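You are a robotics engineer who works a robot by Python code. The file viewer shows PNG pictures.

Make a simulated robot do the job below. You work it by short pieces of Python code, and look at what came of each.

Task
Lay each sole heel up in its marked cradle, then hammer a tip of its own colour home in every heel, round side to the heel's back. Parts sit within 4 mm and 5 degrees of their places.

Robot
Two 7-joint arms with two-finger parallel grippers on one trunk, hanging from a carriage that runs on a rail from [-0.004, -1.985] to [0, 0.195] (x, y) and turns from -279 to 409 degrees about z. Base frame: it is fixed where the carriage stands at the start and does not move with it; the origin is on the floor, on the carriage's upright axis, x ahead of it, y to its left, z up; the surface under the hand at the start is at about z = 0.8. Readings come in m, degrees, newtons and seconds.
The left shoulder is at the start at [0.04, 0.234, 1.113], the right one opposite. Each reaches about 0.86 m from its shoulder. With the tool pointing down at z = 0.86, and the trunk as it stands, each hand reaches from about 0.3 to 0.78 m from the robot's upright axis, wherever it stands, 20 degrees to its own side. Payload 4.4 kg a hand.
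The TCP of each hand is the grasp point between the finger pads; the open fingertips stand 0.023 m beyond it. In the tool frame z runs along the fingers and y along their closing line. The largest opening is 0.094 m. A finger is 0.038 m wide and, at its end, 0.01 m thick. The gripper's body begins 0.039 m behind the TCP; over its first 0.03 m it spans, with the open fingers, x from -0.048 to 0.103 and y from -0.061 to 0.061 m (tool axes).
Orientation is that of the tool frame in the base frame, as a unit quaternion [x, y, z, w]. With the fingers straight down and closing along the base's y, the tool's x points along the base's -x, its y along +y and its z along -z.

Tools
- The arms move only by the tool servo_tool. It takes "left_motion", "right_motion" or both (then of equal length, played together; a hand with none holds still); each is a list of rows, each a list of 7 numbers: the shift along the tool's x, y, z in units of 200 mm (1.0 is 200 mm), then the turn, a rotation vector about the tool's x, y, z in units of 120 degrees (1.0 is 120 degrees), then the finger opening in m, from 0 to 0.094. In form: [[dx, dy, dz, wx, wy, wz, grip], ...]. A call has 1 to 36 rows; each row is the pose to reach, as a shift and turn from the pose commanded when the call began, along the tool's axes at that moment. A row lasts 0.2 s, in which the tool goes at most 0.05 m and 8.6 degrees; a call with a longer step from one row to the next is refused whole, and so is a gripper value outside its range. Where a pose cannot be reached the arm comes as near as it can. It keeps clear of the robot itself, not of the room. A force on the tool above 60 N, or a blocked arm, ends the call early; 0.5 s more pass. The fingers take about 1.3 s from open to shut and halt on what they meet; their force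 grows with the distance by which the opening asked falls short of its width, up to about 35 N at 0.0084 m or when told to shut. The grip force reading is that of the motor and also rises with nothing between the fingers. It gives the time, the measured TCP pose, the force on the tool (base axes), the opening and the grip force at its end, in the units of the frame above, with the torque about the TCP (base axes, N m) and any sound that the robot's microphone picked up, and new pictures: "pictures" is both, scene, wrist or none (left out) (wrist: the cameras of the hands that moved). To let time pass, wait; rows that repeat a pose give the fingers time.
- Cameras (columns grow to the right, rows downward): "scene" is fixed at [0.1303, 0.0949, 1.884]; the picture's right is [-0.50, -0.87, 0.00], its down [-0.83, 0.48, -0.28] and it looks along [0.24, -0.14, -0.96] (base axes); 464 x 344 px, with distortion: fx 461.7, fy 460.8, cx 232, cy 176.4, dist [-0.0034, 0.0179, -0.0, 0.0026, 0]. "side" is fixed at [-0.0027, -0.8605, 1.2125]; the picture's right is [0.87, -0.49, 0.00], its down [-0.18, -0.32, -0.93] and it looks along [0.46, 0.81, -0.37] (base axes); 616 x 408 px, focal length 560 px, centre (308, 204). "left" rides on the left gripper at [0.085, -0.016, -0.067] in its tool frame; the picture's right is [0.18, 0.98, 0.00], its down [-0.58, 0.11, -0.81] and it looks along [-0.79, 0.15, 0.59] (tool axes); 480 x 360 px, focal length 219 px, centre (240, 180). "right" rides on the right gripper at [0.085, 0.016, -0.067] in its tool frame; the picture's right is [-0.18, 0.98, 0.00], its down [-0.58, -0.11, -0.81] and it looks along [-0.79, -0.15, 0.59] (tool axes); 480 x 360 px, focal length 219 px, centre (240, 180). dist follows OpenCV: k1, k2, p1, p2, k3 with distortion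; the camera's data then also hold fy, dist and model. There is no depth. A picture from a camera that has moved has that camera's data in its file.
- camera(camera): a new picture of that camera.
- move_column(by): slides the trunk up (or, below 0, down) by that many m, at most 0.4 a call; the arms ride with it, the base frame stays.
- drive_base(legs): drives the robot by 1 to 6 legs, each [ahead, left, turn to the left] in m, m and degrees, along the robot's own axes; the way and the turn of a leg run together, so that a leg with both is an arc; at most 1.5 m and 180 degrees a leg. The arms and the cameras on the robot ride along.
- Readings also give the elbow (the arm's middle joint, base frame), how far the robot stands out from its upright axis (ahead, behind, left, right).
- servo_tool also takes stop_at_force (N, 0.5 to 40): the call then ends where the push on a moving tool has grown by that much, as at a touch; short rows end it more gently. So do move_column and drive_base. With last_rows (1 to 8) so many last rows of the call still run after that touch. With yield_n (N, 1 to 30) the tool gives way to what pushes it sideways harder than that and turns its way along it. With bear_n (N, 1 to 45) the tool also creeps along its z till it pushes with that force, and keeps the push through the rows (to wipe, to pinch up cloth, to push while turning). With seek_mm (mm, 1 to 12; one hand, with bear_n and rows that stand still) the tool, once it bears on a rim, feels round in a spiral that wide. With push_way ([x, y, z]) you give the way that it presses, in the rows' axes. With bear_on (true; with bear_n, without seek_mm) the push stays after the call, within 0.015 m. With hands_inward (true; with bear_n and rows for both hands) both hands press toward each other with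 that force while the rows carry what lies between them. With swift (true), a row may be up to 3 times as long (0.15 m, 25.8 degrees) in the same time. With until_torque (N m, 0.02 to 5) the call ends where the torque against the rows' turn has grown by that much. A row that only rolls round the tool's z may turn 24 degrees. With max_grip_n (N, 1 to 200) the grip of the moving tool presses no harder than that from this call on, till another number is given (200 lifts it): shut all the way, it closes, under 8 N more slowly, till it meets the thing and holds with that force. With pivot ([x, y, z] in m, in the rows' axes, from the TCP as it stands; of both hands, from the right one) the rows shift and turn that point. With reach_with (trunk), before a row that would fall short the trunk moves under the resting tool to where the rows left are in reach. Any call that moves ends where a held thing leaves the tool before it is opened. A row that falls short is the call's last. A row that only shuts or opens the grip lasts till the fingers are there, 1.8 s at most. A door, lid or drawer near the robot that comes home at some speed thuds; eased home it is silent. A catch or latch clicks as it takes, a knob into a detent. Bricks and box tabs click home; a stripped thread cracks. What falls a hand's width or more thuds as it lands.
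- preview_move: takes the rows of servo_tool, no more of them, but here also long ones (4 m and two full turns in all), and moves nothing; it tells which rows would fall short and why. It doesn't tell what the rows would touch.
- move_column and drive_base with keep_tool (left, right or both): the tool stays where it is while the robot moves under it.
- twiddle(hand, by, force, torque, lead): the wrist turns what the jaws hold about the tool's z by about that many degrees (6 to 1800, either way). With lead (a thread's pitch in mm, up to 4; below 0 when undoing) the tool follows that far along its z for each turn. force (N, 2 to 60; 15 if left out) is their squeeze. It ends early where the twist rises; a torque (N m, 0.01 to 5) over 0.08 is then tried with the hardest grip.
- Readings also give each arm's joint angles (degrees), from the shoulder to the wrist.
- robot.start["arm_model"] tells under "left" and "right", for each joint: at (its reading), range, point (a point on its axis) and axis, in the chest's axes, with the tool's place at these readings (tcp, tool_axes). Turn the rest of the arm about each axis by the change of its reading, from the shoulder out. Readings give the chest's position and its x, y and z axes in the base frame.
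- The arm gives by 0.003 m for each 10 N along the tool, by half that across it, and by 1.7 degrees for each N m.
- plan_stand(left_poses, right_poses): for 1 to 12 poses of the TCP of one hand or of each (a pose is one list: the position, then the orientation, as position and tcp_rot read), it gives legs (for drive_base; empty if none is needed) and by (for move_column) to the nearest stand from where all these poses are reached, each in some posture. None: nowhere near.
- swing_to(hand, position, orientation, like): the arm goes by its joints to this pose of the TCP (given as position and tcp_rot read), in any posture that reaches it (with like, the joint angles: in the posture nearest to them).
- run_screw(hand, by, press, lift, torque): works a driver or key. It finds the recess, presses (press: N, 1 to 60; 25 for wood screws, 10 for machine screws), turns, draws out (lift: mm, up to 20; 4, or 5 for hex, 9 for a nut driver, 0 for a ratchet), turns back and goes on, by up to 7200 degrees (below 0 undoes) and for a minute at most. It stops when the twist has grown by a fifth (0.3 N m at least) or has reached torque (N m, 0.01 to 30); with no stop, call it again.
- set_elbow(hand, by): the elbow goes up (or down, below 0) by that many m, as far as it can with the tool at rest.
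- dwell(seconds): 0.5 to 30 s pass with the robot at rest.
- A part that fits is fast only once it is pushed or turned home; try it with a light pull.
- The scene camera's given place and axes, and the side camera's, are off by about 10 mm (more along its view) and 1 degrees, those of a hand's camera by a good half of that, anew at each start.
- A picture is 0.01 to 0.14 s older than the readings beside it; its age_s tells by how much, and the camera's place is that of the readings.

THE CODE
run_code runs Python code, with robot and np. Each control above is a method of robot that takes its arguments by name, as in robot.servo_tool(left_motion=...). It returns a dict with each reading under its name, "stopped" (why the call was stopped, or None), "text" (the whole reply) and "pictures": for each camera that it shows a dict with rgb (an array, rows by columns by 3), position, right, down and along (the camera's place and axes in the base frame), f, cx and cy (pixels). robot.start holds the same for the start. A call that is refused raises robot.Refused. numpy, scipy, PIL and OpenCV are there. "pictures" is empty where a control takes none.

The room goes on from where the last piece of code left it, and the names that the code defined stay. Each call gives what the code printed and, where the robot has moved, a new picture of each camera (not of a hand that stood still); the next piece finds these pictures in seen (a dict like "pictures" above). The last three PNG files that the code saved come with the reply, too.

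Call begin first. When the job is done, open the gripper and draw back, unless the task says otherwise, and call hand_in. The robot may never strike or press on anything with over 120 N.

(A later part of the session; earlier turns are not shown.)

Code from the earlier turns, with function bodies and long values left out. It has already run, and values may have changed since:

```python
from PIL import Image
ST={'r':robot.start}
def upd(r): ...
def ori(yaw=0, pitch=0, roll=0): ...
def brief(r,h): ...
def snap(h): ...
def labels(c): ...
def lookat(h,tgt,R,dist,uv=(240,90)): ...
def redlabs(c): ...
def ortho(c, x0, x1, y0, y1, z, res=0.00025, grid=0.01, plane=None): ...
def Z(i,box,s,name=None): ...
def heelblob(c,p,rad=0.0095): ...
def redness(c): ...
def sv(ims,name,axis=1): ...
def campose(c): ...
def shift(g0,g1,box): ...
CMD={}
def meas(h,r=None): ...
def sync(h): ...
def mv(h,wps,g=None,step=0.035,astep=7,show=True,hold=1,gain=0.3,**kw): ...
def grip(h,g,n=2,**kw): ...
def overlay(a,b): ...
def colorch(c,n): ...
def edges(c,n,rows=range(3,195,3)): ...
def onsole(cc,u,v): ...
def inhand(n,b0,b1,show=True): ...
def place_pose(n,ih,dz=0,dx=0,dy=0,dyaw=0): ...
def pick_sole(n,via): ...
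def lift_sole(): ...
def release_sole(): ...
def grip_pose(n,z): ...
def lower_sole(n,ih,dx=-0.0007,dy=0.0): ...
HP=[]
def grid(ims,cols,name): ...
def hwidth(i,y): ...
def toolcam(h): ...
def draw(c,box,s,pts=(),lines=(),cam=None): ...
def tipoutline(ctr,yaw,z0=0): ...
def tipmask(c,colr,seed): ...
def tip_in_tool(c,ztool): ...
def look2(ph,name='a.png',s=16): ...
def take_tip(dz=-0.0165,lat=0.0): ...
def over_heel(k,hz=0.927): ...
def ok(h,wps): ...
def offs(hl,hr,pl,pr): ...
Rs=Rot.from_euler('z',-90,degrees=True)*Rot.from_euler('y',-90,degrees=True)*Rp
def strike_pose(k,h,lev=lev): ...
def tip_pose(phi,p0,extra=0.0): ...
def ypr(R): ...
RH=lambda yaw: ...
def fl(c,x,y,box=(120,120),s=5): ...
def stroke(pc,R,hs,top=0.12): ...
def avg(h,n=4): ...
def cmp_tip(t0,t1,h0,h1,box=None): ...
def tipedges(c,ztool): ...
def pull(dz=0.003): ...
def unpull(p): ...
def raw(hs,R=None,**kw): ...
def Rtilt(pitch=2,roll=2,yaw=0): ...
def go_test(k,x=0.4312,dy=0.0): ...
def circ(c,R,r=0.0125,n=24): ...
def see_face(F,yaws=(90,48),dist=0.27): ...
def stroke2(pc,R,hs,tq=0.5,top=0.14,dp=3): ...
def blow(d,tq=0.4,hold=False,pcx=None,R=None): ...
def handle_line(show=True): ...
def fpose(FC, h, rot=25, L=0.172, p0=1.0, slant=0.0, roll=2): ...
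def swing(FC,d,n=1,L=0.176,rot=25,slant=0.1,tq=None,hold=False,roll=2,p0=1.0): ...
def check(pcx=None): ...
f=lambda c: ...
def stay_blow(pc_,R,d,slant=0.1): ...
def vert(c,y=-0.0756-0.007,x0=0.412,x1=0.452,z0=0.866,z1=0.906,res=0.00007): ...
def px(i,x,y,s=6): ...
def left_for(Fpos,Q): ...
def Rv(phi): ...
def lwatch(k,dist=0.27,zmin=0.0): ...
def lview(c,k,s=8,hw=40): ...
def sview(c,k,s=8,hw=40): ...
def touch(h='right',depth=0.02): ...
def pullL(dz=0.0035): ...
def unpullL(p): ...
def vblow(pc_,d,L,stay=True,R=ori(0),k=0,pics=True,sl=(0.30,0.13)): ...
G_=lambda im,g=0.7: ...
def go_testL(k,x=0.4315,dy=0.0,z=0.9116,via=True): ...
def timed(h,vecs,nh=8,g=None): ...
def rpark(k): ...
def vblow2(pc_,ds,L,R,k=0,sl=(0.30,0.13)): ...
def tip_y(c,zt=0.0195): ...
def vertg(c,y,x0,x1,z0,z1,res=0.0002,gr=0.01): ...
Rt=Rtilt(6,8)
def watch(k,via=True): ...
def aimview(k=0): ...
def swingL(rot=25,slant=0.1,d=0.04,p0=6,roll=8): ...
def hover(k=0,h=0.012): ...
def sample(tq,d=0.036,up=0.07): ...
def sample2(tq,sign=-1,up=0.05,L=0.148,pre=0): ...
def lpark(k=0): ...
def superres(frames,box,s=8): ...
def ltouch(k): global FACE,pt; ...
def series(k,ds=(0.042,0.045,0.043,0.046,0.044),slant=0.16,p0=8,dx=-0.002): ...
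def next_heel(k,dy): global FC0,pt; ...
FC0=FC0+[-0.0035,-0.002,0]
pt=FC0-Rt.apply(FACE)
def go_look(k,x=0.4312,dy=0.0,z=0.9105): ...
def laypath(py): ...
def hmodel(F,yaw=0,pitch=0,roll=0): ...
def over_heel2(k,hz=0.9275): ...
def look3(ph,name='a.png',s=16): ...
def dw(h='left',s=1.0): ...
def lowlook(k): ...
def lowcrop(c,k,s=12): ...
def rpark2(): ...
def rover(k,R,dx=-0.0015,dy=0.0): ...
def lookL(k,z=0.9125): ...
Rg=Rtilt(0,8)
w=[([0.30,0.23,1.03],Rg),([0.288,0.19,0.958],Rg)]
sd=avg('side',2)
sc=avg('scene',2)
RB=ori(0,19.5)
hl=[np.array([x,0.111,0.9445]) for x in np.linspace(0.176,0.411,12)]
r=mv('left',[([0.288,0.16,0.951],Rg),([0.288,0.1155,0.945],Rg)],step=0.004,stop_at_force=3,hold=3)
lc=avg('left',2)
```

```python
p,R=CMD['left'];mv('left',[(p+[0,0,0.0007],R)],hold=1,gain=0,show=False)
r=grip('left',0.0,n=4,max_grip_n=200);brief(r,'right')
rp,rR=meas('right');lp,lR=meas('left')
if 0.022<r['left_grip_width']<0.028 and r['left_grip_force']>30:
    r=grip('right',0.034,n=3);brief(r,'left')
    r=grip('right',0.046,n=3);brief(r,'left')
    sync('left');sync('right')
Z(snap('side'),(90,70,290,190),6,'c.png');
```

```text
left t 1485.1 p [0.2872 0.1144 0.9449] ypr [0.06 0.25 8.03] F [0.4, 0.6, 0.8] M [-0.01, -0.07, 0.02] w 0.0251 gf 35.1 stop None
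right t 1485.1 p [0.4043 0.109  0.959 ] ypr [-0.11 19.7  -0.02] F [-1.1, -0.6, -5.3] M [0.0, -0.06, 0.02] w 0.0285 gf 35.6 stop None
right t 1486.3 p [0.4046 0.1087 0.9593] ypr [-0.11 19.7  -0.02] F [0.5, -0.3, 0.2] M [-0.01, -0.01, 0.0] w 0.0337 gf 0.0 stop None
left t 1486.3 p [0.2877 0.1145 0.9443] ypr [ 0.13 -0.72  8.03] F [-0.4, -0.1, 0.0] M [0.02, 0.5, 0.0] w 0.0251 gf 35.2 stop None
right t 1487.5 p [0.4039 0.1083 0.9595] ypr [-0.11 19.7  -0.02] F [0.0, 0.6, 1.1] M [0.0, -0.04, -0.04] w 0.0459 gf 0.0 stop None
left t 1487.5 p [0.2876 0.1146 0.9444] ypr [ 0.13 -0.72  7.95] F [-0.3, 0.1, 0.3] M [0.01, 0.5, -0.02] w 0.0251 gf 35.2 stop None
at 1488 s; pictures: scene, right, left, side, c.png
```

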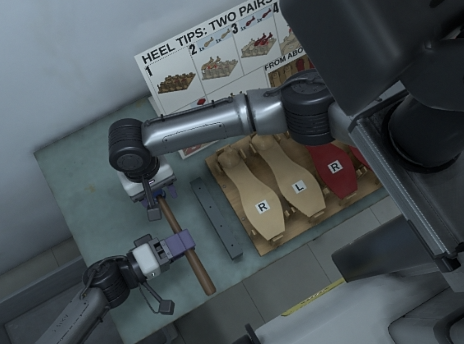

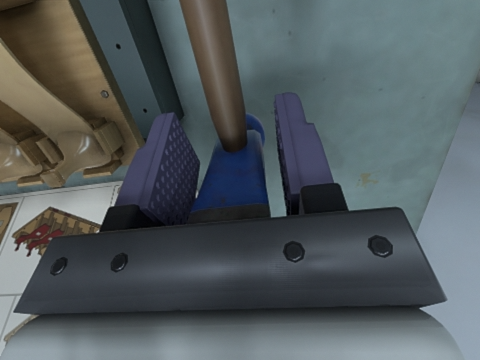

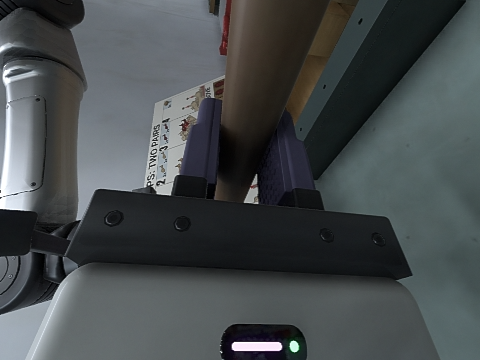

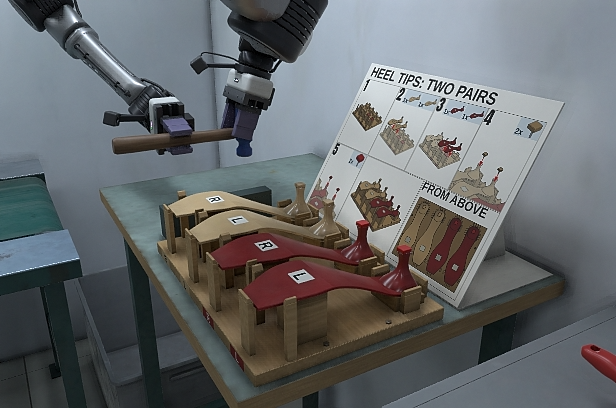

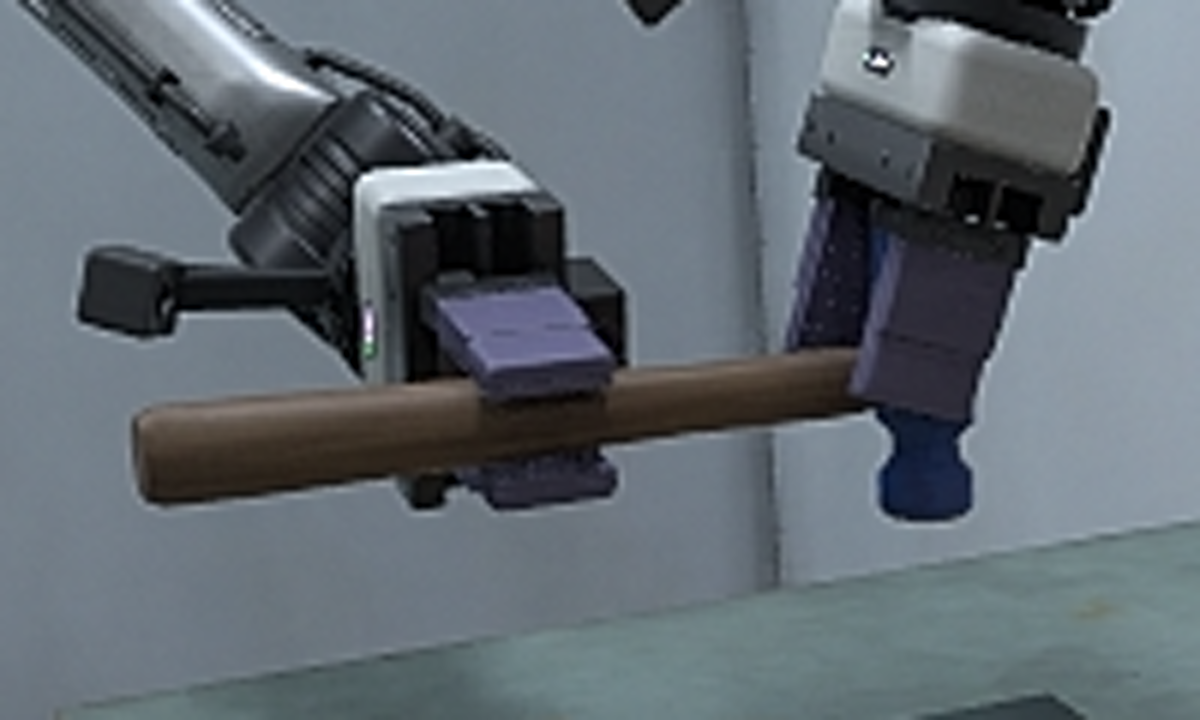

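```python
p,R=CMD['right']
r=mv('right',[(p+[0.004,0,0.075],R)],step=0.005,stop_at_force=3,hold=1)
mv('right',[([0.41,0.11,1.05],ori(0))],g=0.094,step=0.02,hold=3)
cB=avg('right',2)
FT=np.array([0.409,0.110,0.891])
v=lookat('right',FT+[0,0,0.05],ori(90,-35),0.22,(245,130));print(v[0])
w=[([0.41,0.02,1.08],ori(60,-10)),([0.41,-0.01,1.04],ori(90,-25)),v]
if ok('right',w): mv('right',w,g=0.094,step=0.02,hold=3)
cA=avg('right',2)
Image.fromarray(G_(draw(cA,np.array([150,30,350,230]),5,lines=hmodel(FT)))).save('a.png')
Image.fromarray(G_(draw(cB,np.array([140,0,340,200]),5,lines=hmodel(FT)))).save('b.png')
```

```text
right t 1491.2 p [0.4077 0.1085 1.0339] ypr [-0.11 19.72 -0.05] F [0.7, -0.5, 0.5] M [-0.01, -0.01, 0.03] w 0.0459 gf 0.1 stop None {}
right t 1492.4 p [0.4088 0.1106 1.0509] ypr [-0.04 -0.24  0.01] F [0.4, 0.0, 0.7] M [0.03, 0.0, -0.03] w 0.0938 gf 0.0 stop None {}
[0.4029 0.0057 0.9896]
right t 1496.5 p [0.4027 0.0057 0.9902] ypr [ 90.11 -34.81  -0.06] F [-1.2, -0.2, 0.9] M [0.0, -0.02, -0.02] w 0.0938 gf 0.0 stop None {}
at 1497 s; pictures: scene, right, side, a.png, b.png
```

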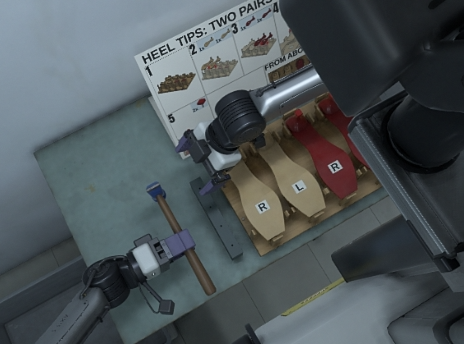

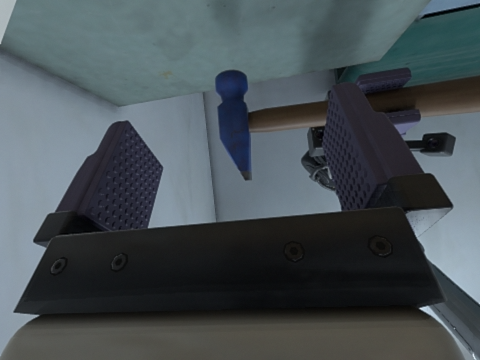

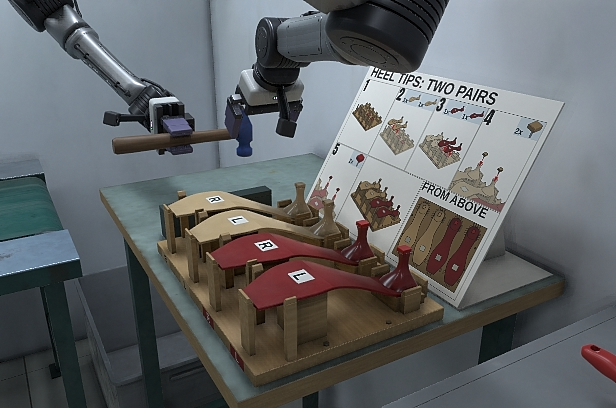

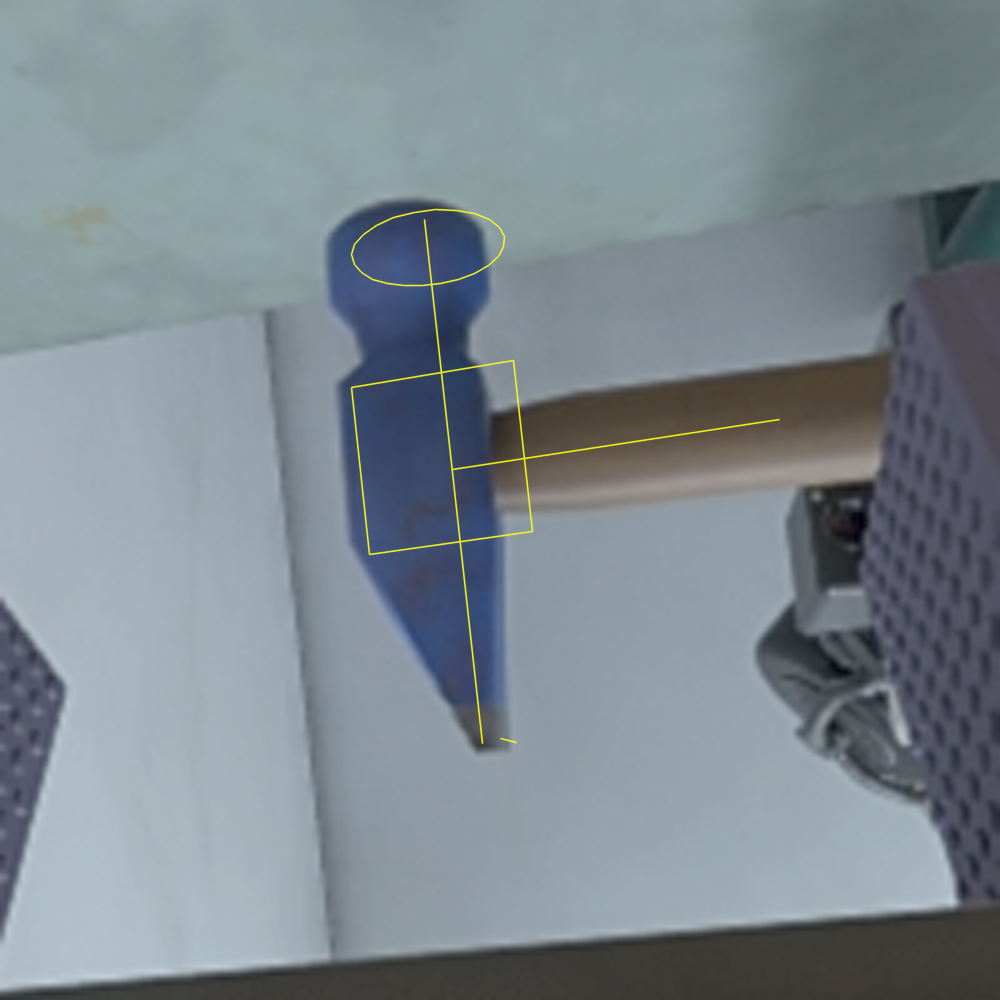

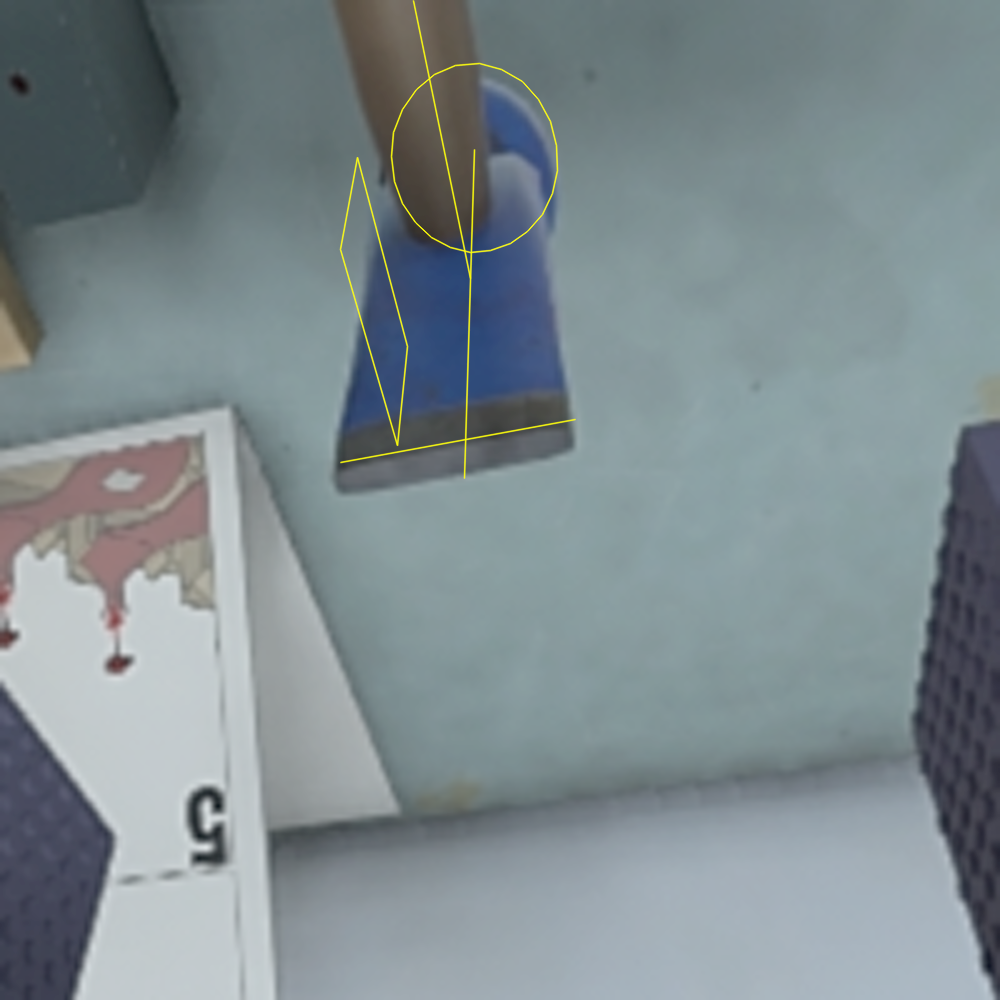

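```python
lp,lR=meas('left');FACE=lR.inv().apply(np.array([0.412,0.1095,0.8905])-lp);print(FACE)
w=[([0.425,-0.11,1.01],ori(90,-22))]
if ok('right',w): mv('right',w,step=0.02,hold=1)
mv('left',[([0.295,0.11,1.04],Rg),([0.305,0.06,1.045],Rt)],step=0.02,astep=4,hold=1)
next_heel(1,-0.228)
print(FC0,pt,CMD['left'][0],CMD['right'][0])
v=lookat('right',HP[1]+[0,0,0.025],ori(90,-22),0.20,(250,175));v=(v[0]+[0,-0.085,0.022],v[1])
if ok('right',[v]): mv('right',[v],step=0.015,hold=2)
ltouch(1)
```

```text
[-0.1243  0.0516  0.0133]
right t 1498.4 p [ 0.4258 -0.1092  1.0116] ypr [ 90.05 -21.94  -0.  ] F [0.3, -0.8, 0.3] M [-0.02, 0.0, -0.03] w 0.0938 gf 0.1 stop None {}
left t 1500.7 p [0.303  0.0607 1.0451] ypr [-0.18 -5.52  7.64] F [0.4, -0.4, -4.5] M [0.04, 0.48, -0.01] w 0.0251 gf 34.9 stop None {}
[-0.0015, -0.3002, -0.1] None
[ 0.4316 -0.1677  0.889 ] [ 0.3135 -0.1617  0.9546] [ 0.3028 -0.1698  1.0302] [ 0.4239 -0.3389  1.011 ]
right t 1505.6 p [ 0.4267 -0.3409  0.9557] ypr [ 90.   -21.86   0.02] F [0.3, 0.5, 0.6] M [-0.05, 0.0, 0.05] w 0.0938 gf 0.1 stop None {}
left t 1508.0 p [ 0.3139 -0.1606  0.9635] ypr [-0.23 -5.92  7.79] F [-0.4, 0.9, -4.5] M [0.05, 0.52, 0.0] w 0.0251 gf 35.3 stop None {}
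left t 1513.0 p [ 0.3143 -0.1617  0.9525] ypr [-0.17 -5.48  7.8 ] F [0.9, 0.0, -2.6] M [0.05, 0.3, 0.02] w 0.0251 gf 34.6 stop stopped in row 22 (left hand): the force on the tool changed by as much as was asked; the commanded pose now lies on the row's line, as far along as the tool got {}
dz -0.0013401633244216615
at 1514 s; pictures: scene, right, left, side, a.png, b.png
```

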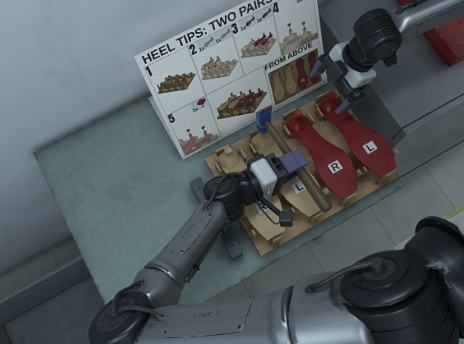

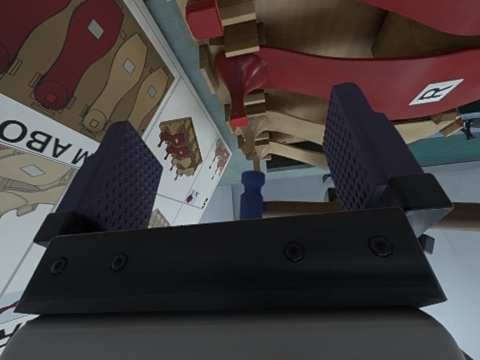

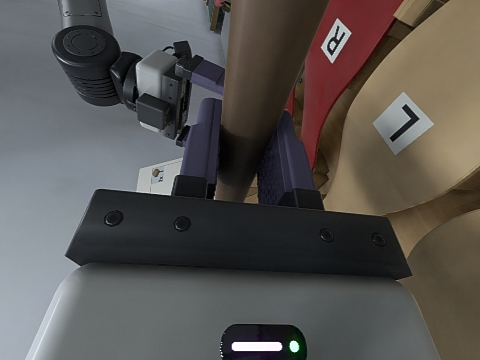

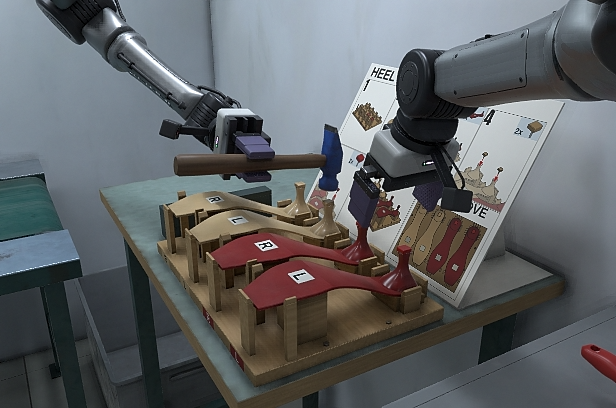

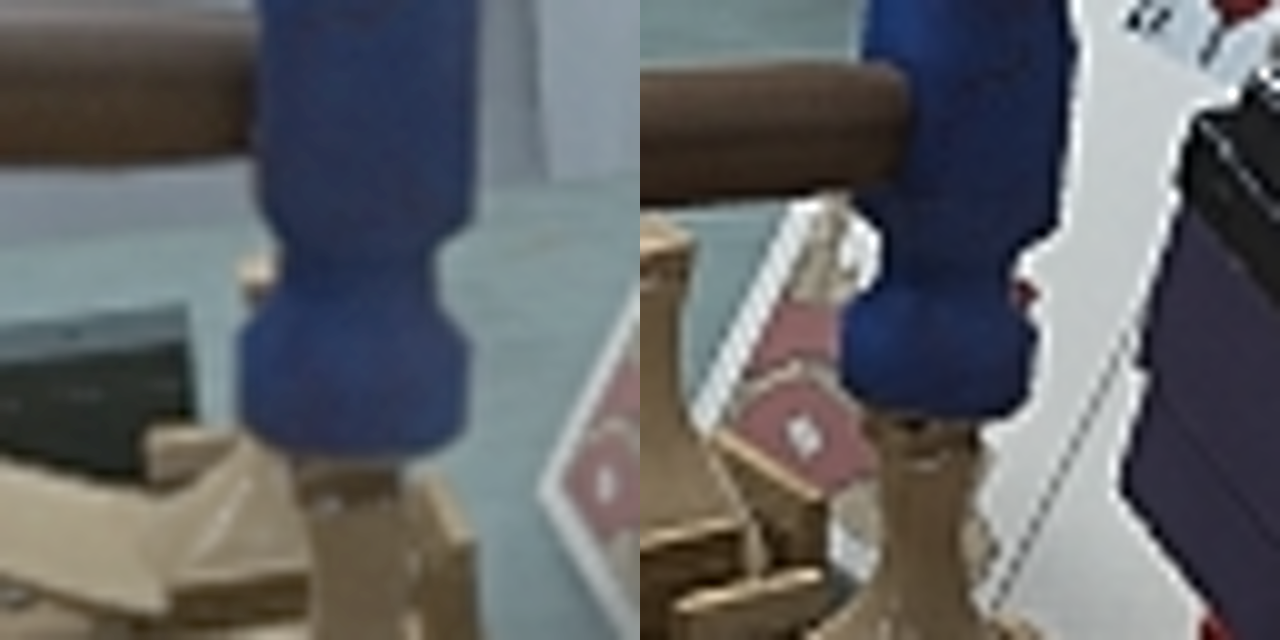

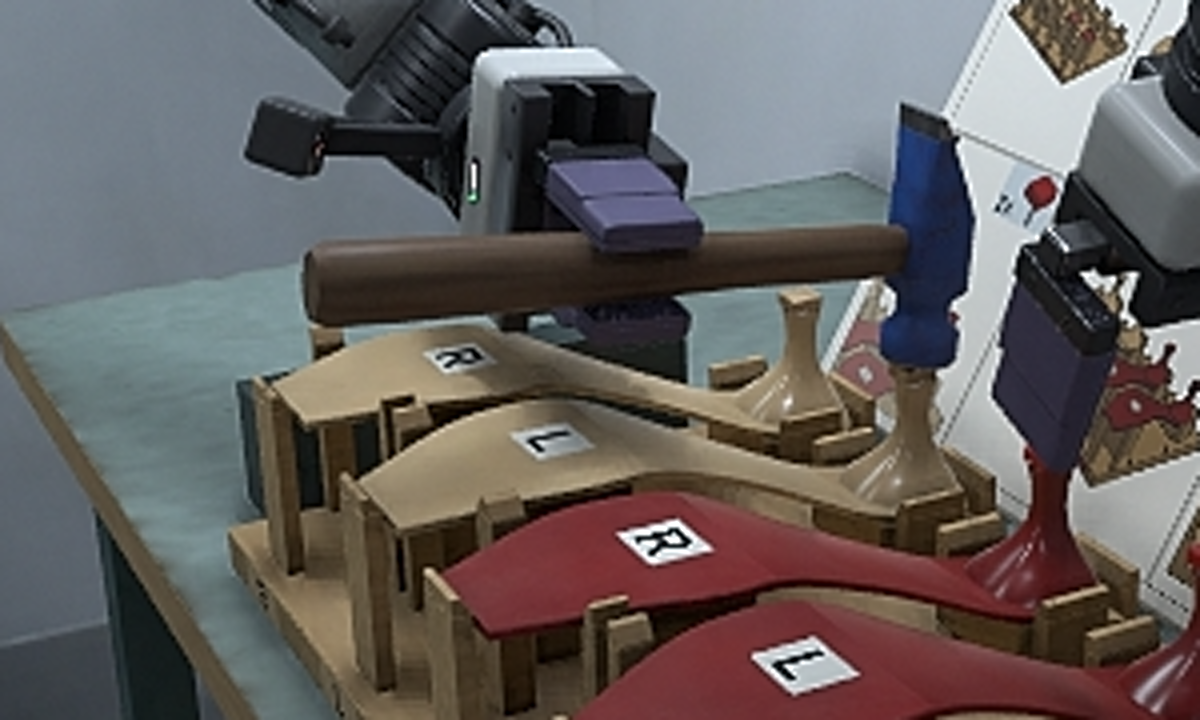

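```python
print(ST['r']['left_joint angles'],ST['r']['left_elbow'])
FC0=FC0+[-0.0005,0.0028,0];pt=FC0-Rt.apply(FACE)
L=swingL(d=0.044,p0=8,slant=0.16);a=fpose(FC0,L-0.044,25,L,8,0.16,8);b=fpose(FC0,-0.044,25,L,8,0.16,8);print(L,a[0],b[0])
if ok('left',[a,b,a]): series(1)
```

```text
[31.4, 56.6, -83.2, 107.6, -16.4, 34.0, 146.6] [0.1651, 0.2325, 1.1701]
0.19599999999999998 [ 0.2992 -0.1832  1.0671] [ 0.3226 -0.1519  0.9244]
left t 1518.3 p [ 0.2973 -0.1816  1.0684] ypr [ 0.01 11.4   7.91] F [-0.4, -0.5, -5.9] M [0.03, 0.51, 0.0] w 0.0251 gf 35.2 stop None
['stops so far: 1, the hardest at 116 N']
left t 1520.4 p [ 0.2943 -0.1865  1.0672] ypr [-0.04 11.14  7.75] F [-0.1, 0.3, -4.1] M [-0.03, 0.49, 0.0] w 0.0251 gf 34.6 stop None
['stops so far: 1, the hardest at 116 N']
left t 1522.5 p [ 0.2978 -0.1851  1.0678] ypr [ 0.11 11.32  7.82] F [-0.5, 0.3, -4.4] M [0.02, 0.51, -0.01] w 0.0251 gf 34.7 stop None
['stops so far: 1, the hardest at 116 N']
left t 1524.5 p [ 0.2994 -0.1807  1.0637] ypr [-0.02 10.49  8.09] F [-1.0, 0.8, -4.5] M [0.01, 0.48, -0.02] w 0.0248 gf 34.9 stop None
['stops so far: 1, the hardest at 116 N']
left t 1526.7 p [ 0.2947 -0.1829  1.0676] ypr [ 0.03 11.23  7.83] F [-0.4, 0.5, -6.0] M [0.0, 0.5, -0.02] w 0.0248 gf 34.6 stop None
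['stops so far: 1, the hardest at 116 N']
left t 1529.1 p [ 0.3116 -0.1597  0.9664] ypr [ 0.19 -5.9   8.3 ] F [-0.7, 0.3, -4.8] M [-0.02, 0.49, 0.01] w 0.0248 gf 35.0 stop None {}
at 1529 s; pictures: scene, left, side, a.png, b.png, c.png
```

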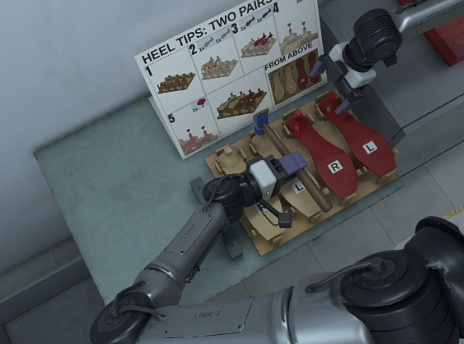

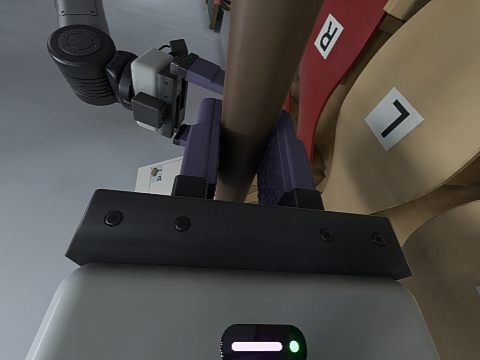

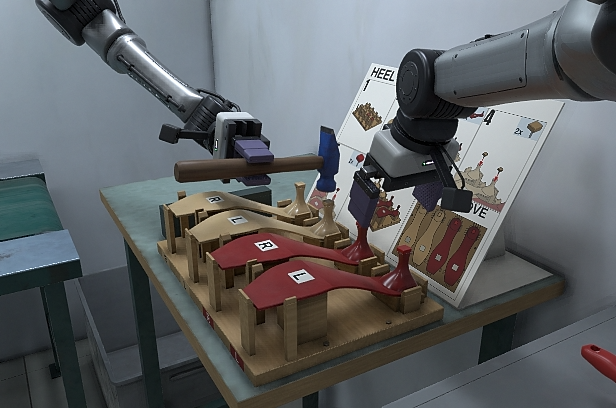

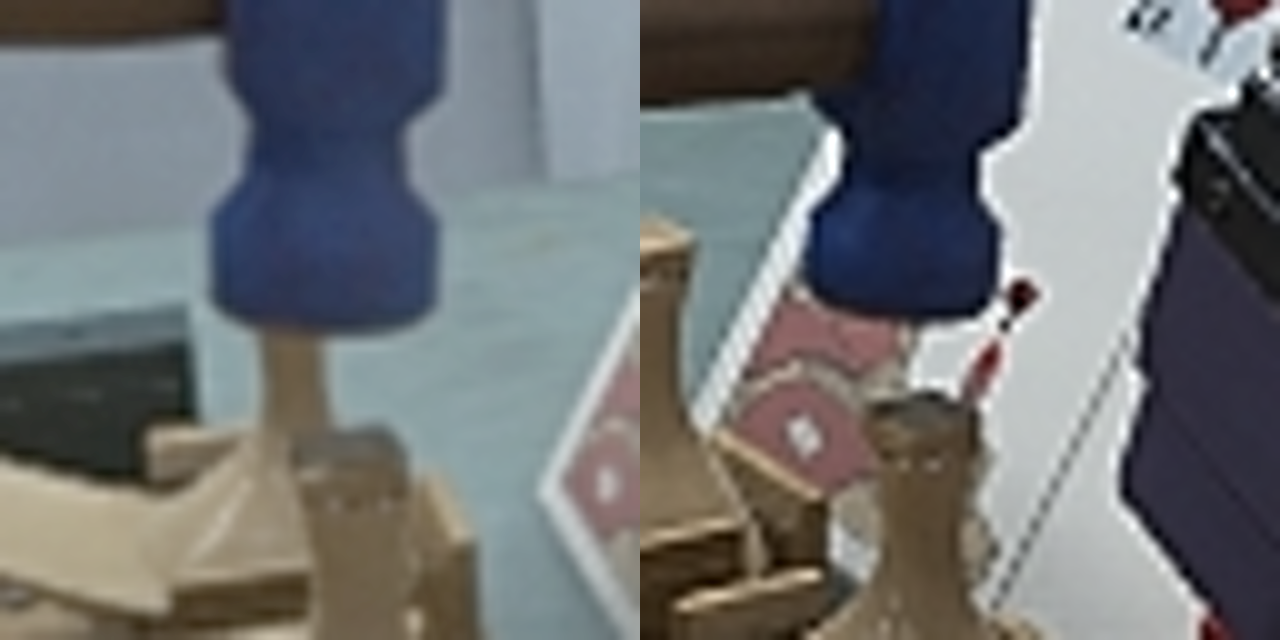

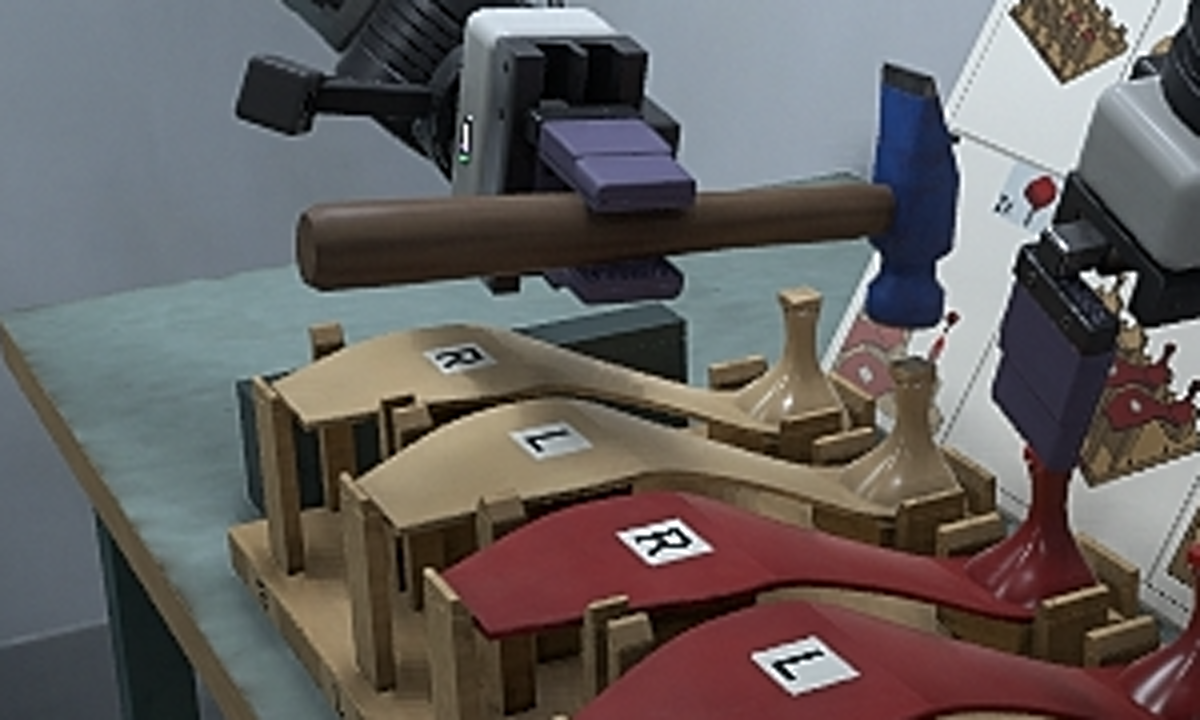

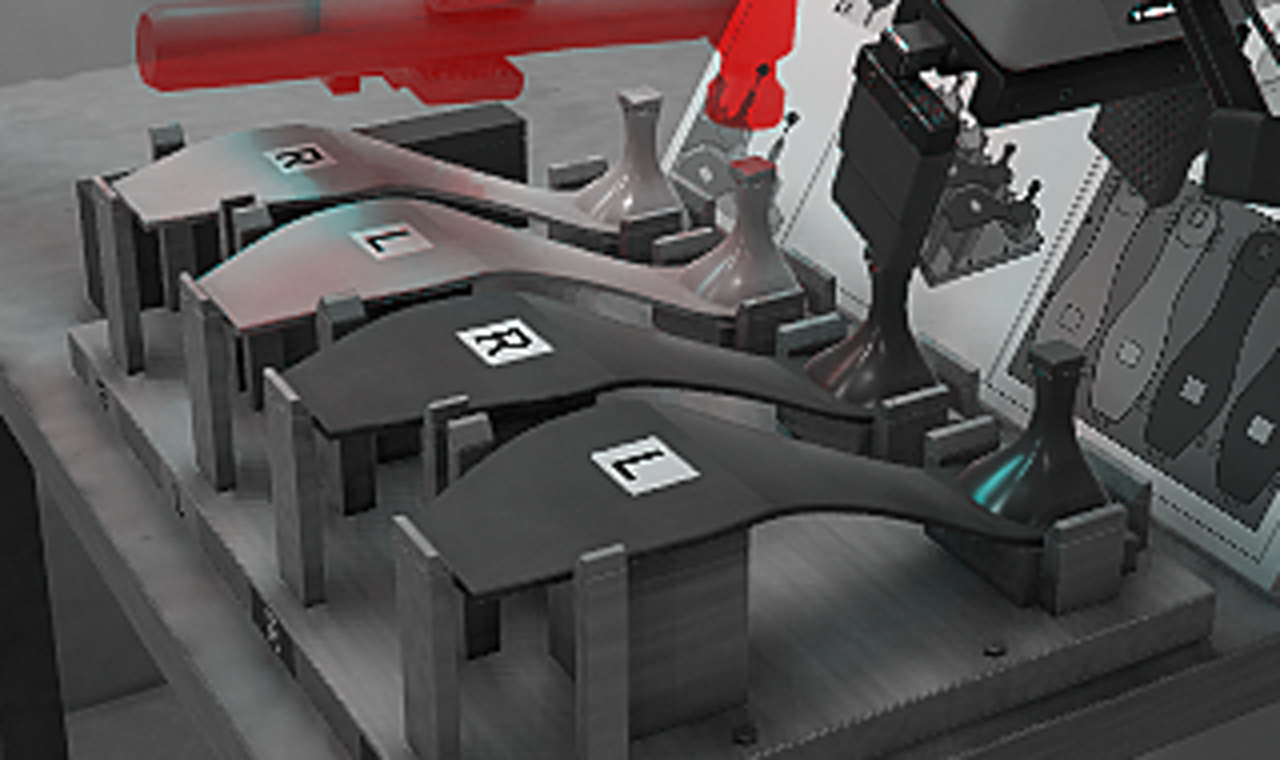

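```python
OFF=FC0-np.array([HP[1][0]+0.0007,HP[1][1]-0.0002,0.889])+[0.0015,-0.002,0]
next_heel(2,-0.094)
FC0=FC0+OFF;pt=FC0-Rt.apply(FACE);print(FC0,CMD['right'][0])
ltouch(2)
```

```text
[0.0009, -0.3874, -0.1] None
[ 0.4332 -0.2613  0.889 ] [ 0.4251 -0.4332  0.9566]
left t 1533.6 p [ 0.3162 -0.256   0.9607] ypr [ 0.28 -5.88  8.25] F [0.7, 0.0, -4.7] M [-0.03, 0.49, 0.0] w 0.0248 gf 34.8 stop None {}
left t 1537.8 p [ 0.3152 -0.2529  0.9527] ypr [-0.06 -5.74  7.94] F [0.6, -0.3, -3.6] M [0.04, 0.32, -0.01] w 0.0248 gf 34.8 stop stopped in row 18 (left hand): the force on the tool changed by as much as was asked; the commanded pose now lies on the row's line, as far along as the tool got {}
dz 0.0002222277301650033
at 1539 s; pictures: scene, right, left, side, a.png, b.png
```

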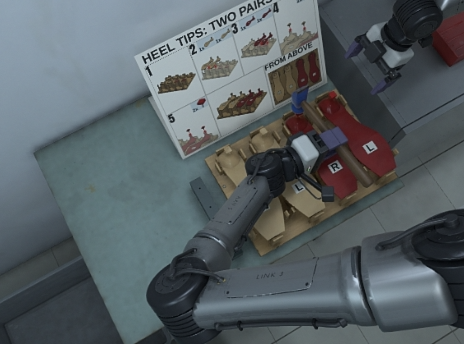

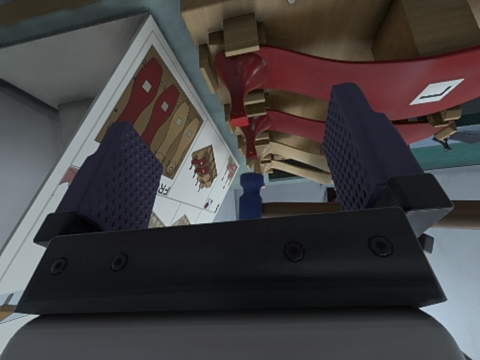

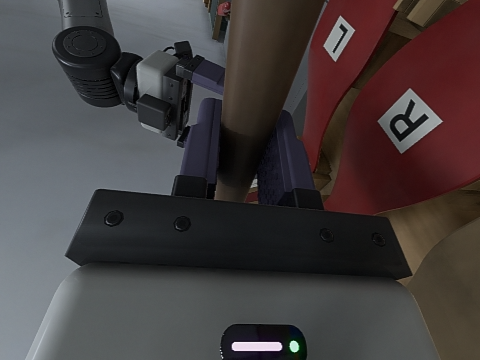

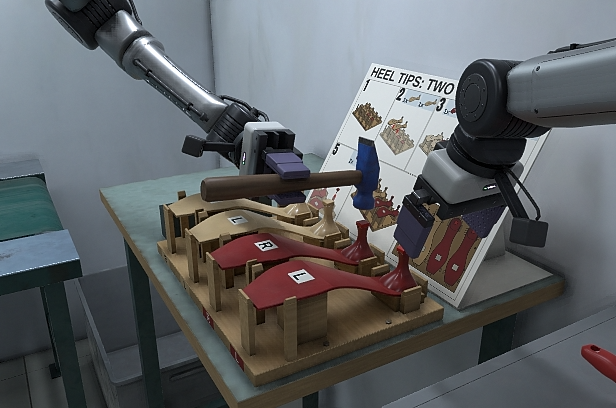

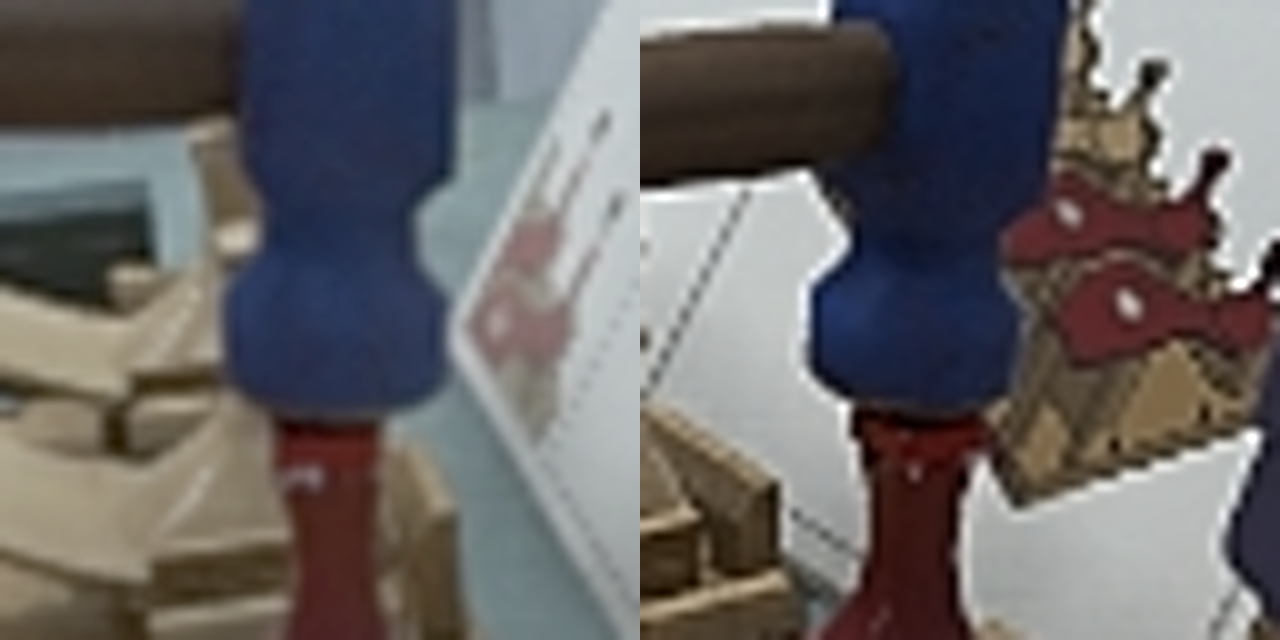

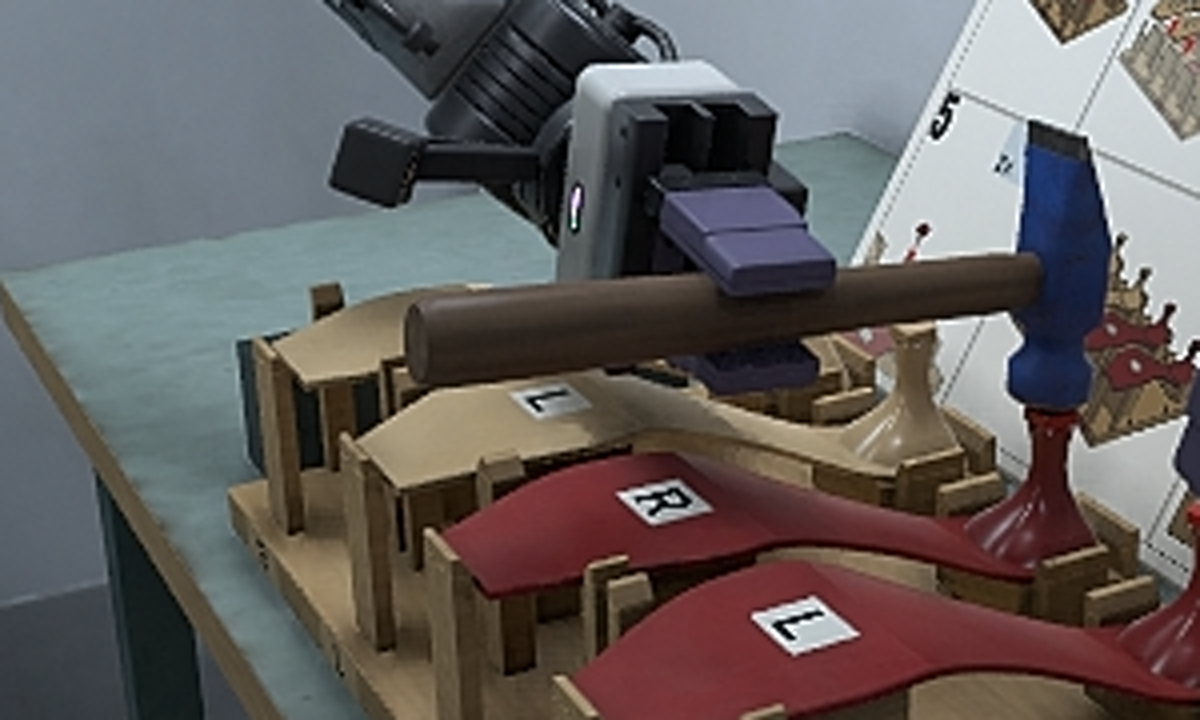

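```python
FC0=FC0+[-0.0005,-0.0035,0];pt=FC0-Rt.apply(FACE)
L=swingL(d=0.044,p0=8,slant=0.16);a=fpose(FC0,L-0.044,25,L,8,0.16,8);b=fpose(FC0,-0.044,25,L,8,0.16,8)
if ok('left',[a,b,a]): series(2)
```

```text
left t 1543.0 p [ 0.2979 -0.2831  1.0695] ypr [ 0.1  11.64  7.65] F [0.1, -1.2, -4.9] M [0.04, 0.48, -0.02] w 0.0248 gf 35.3 stop None
['stops so far: 1, the hardest at 116 N']
left t 1545.1 p [ 0.2995 -0.2807  1.0681] ypr [ 0.22 11.08  7.66] F [0.4, 0.4, -4.8] M [0.02, 0.52, -0.01] w 0.025 gf 34.8 stop None
['stops so far: 1, the hardest at 116 N']
left t 1547.9 p [ 0.3001 -0.2824  1.0694] ypr [-0.4  11.28  8.03] F [-0.2, -0.2, -4.9] M [0.02, 0.48, 0.02] w 0.025 gf 34.9 stop None
['stops so far: 1, the hardest at 116 N']
left t 1549.8 p [ 0.2995 -0.2858  1.0678] ypr [-0.1  10.9   7.69] F [0.4, -0.2, -5.0] M [-0.01, 0.5, 0.0] w 0.025 gf 34.9 stop None
['stops so far: 1, the hardest at 116 N']
left t 1551.9 p [ 0.2988 -0.2851  1.0684] ypr [ 0.21 11.24  7.65] F [0.5, 0.2, -5.1] M [-0.02, 0.51, 0.03] w 0.025 gf 35.1 stop None
['stops so far: 1, the hardest at 116 N']
left t 1554.5 p [ 0.3141 -0.2603  0.9641] ypr [ 0.07 -5.82  8.11] F [0.2, 0.1, -4.3] M [-0.01, 0.5, 0.0] w 0.025 gf 35.2 stop None {}
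at 1554 s; pictures: scene, left, side, a.png, b.png, c.png
```

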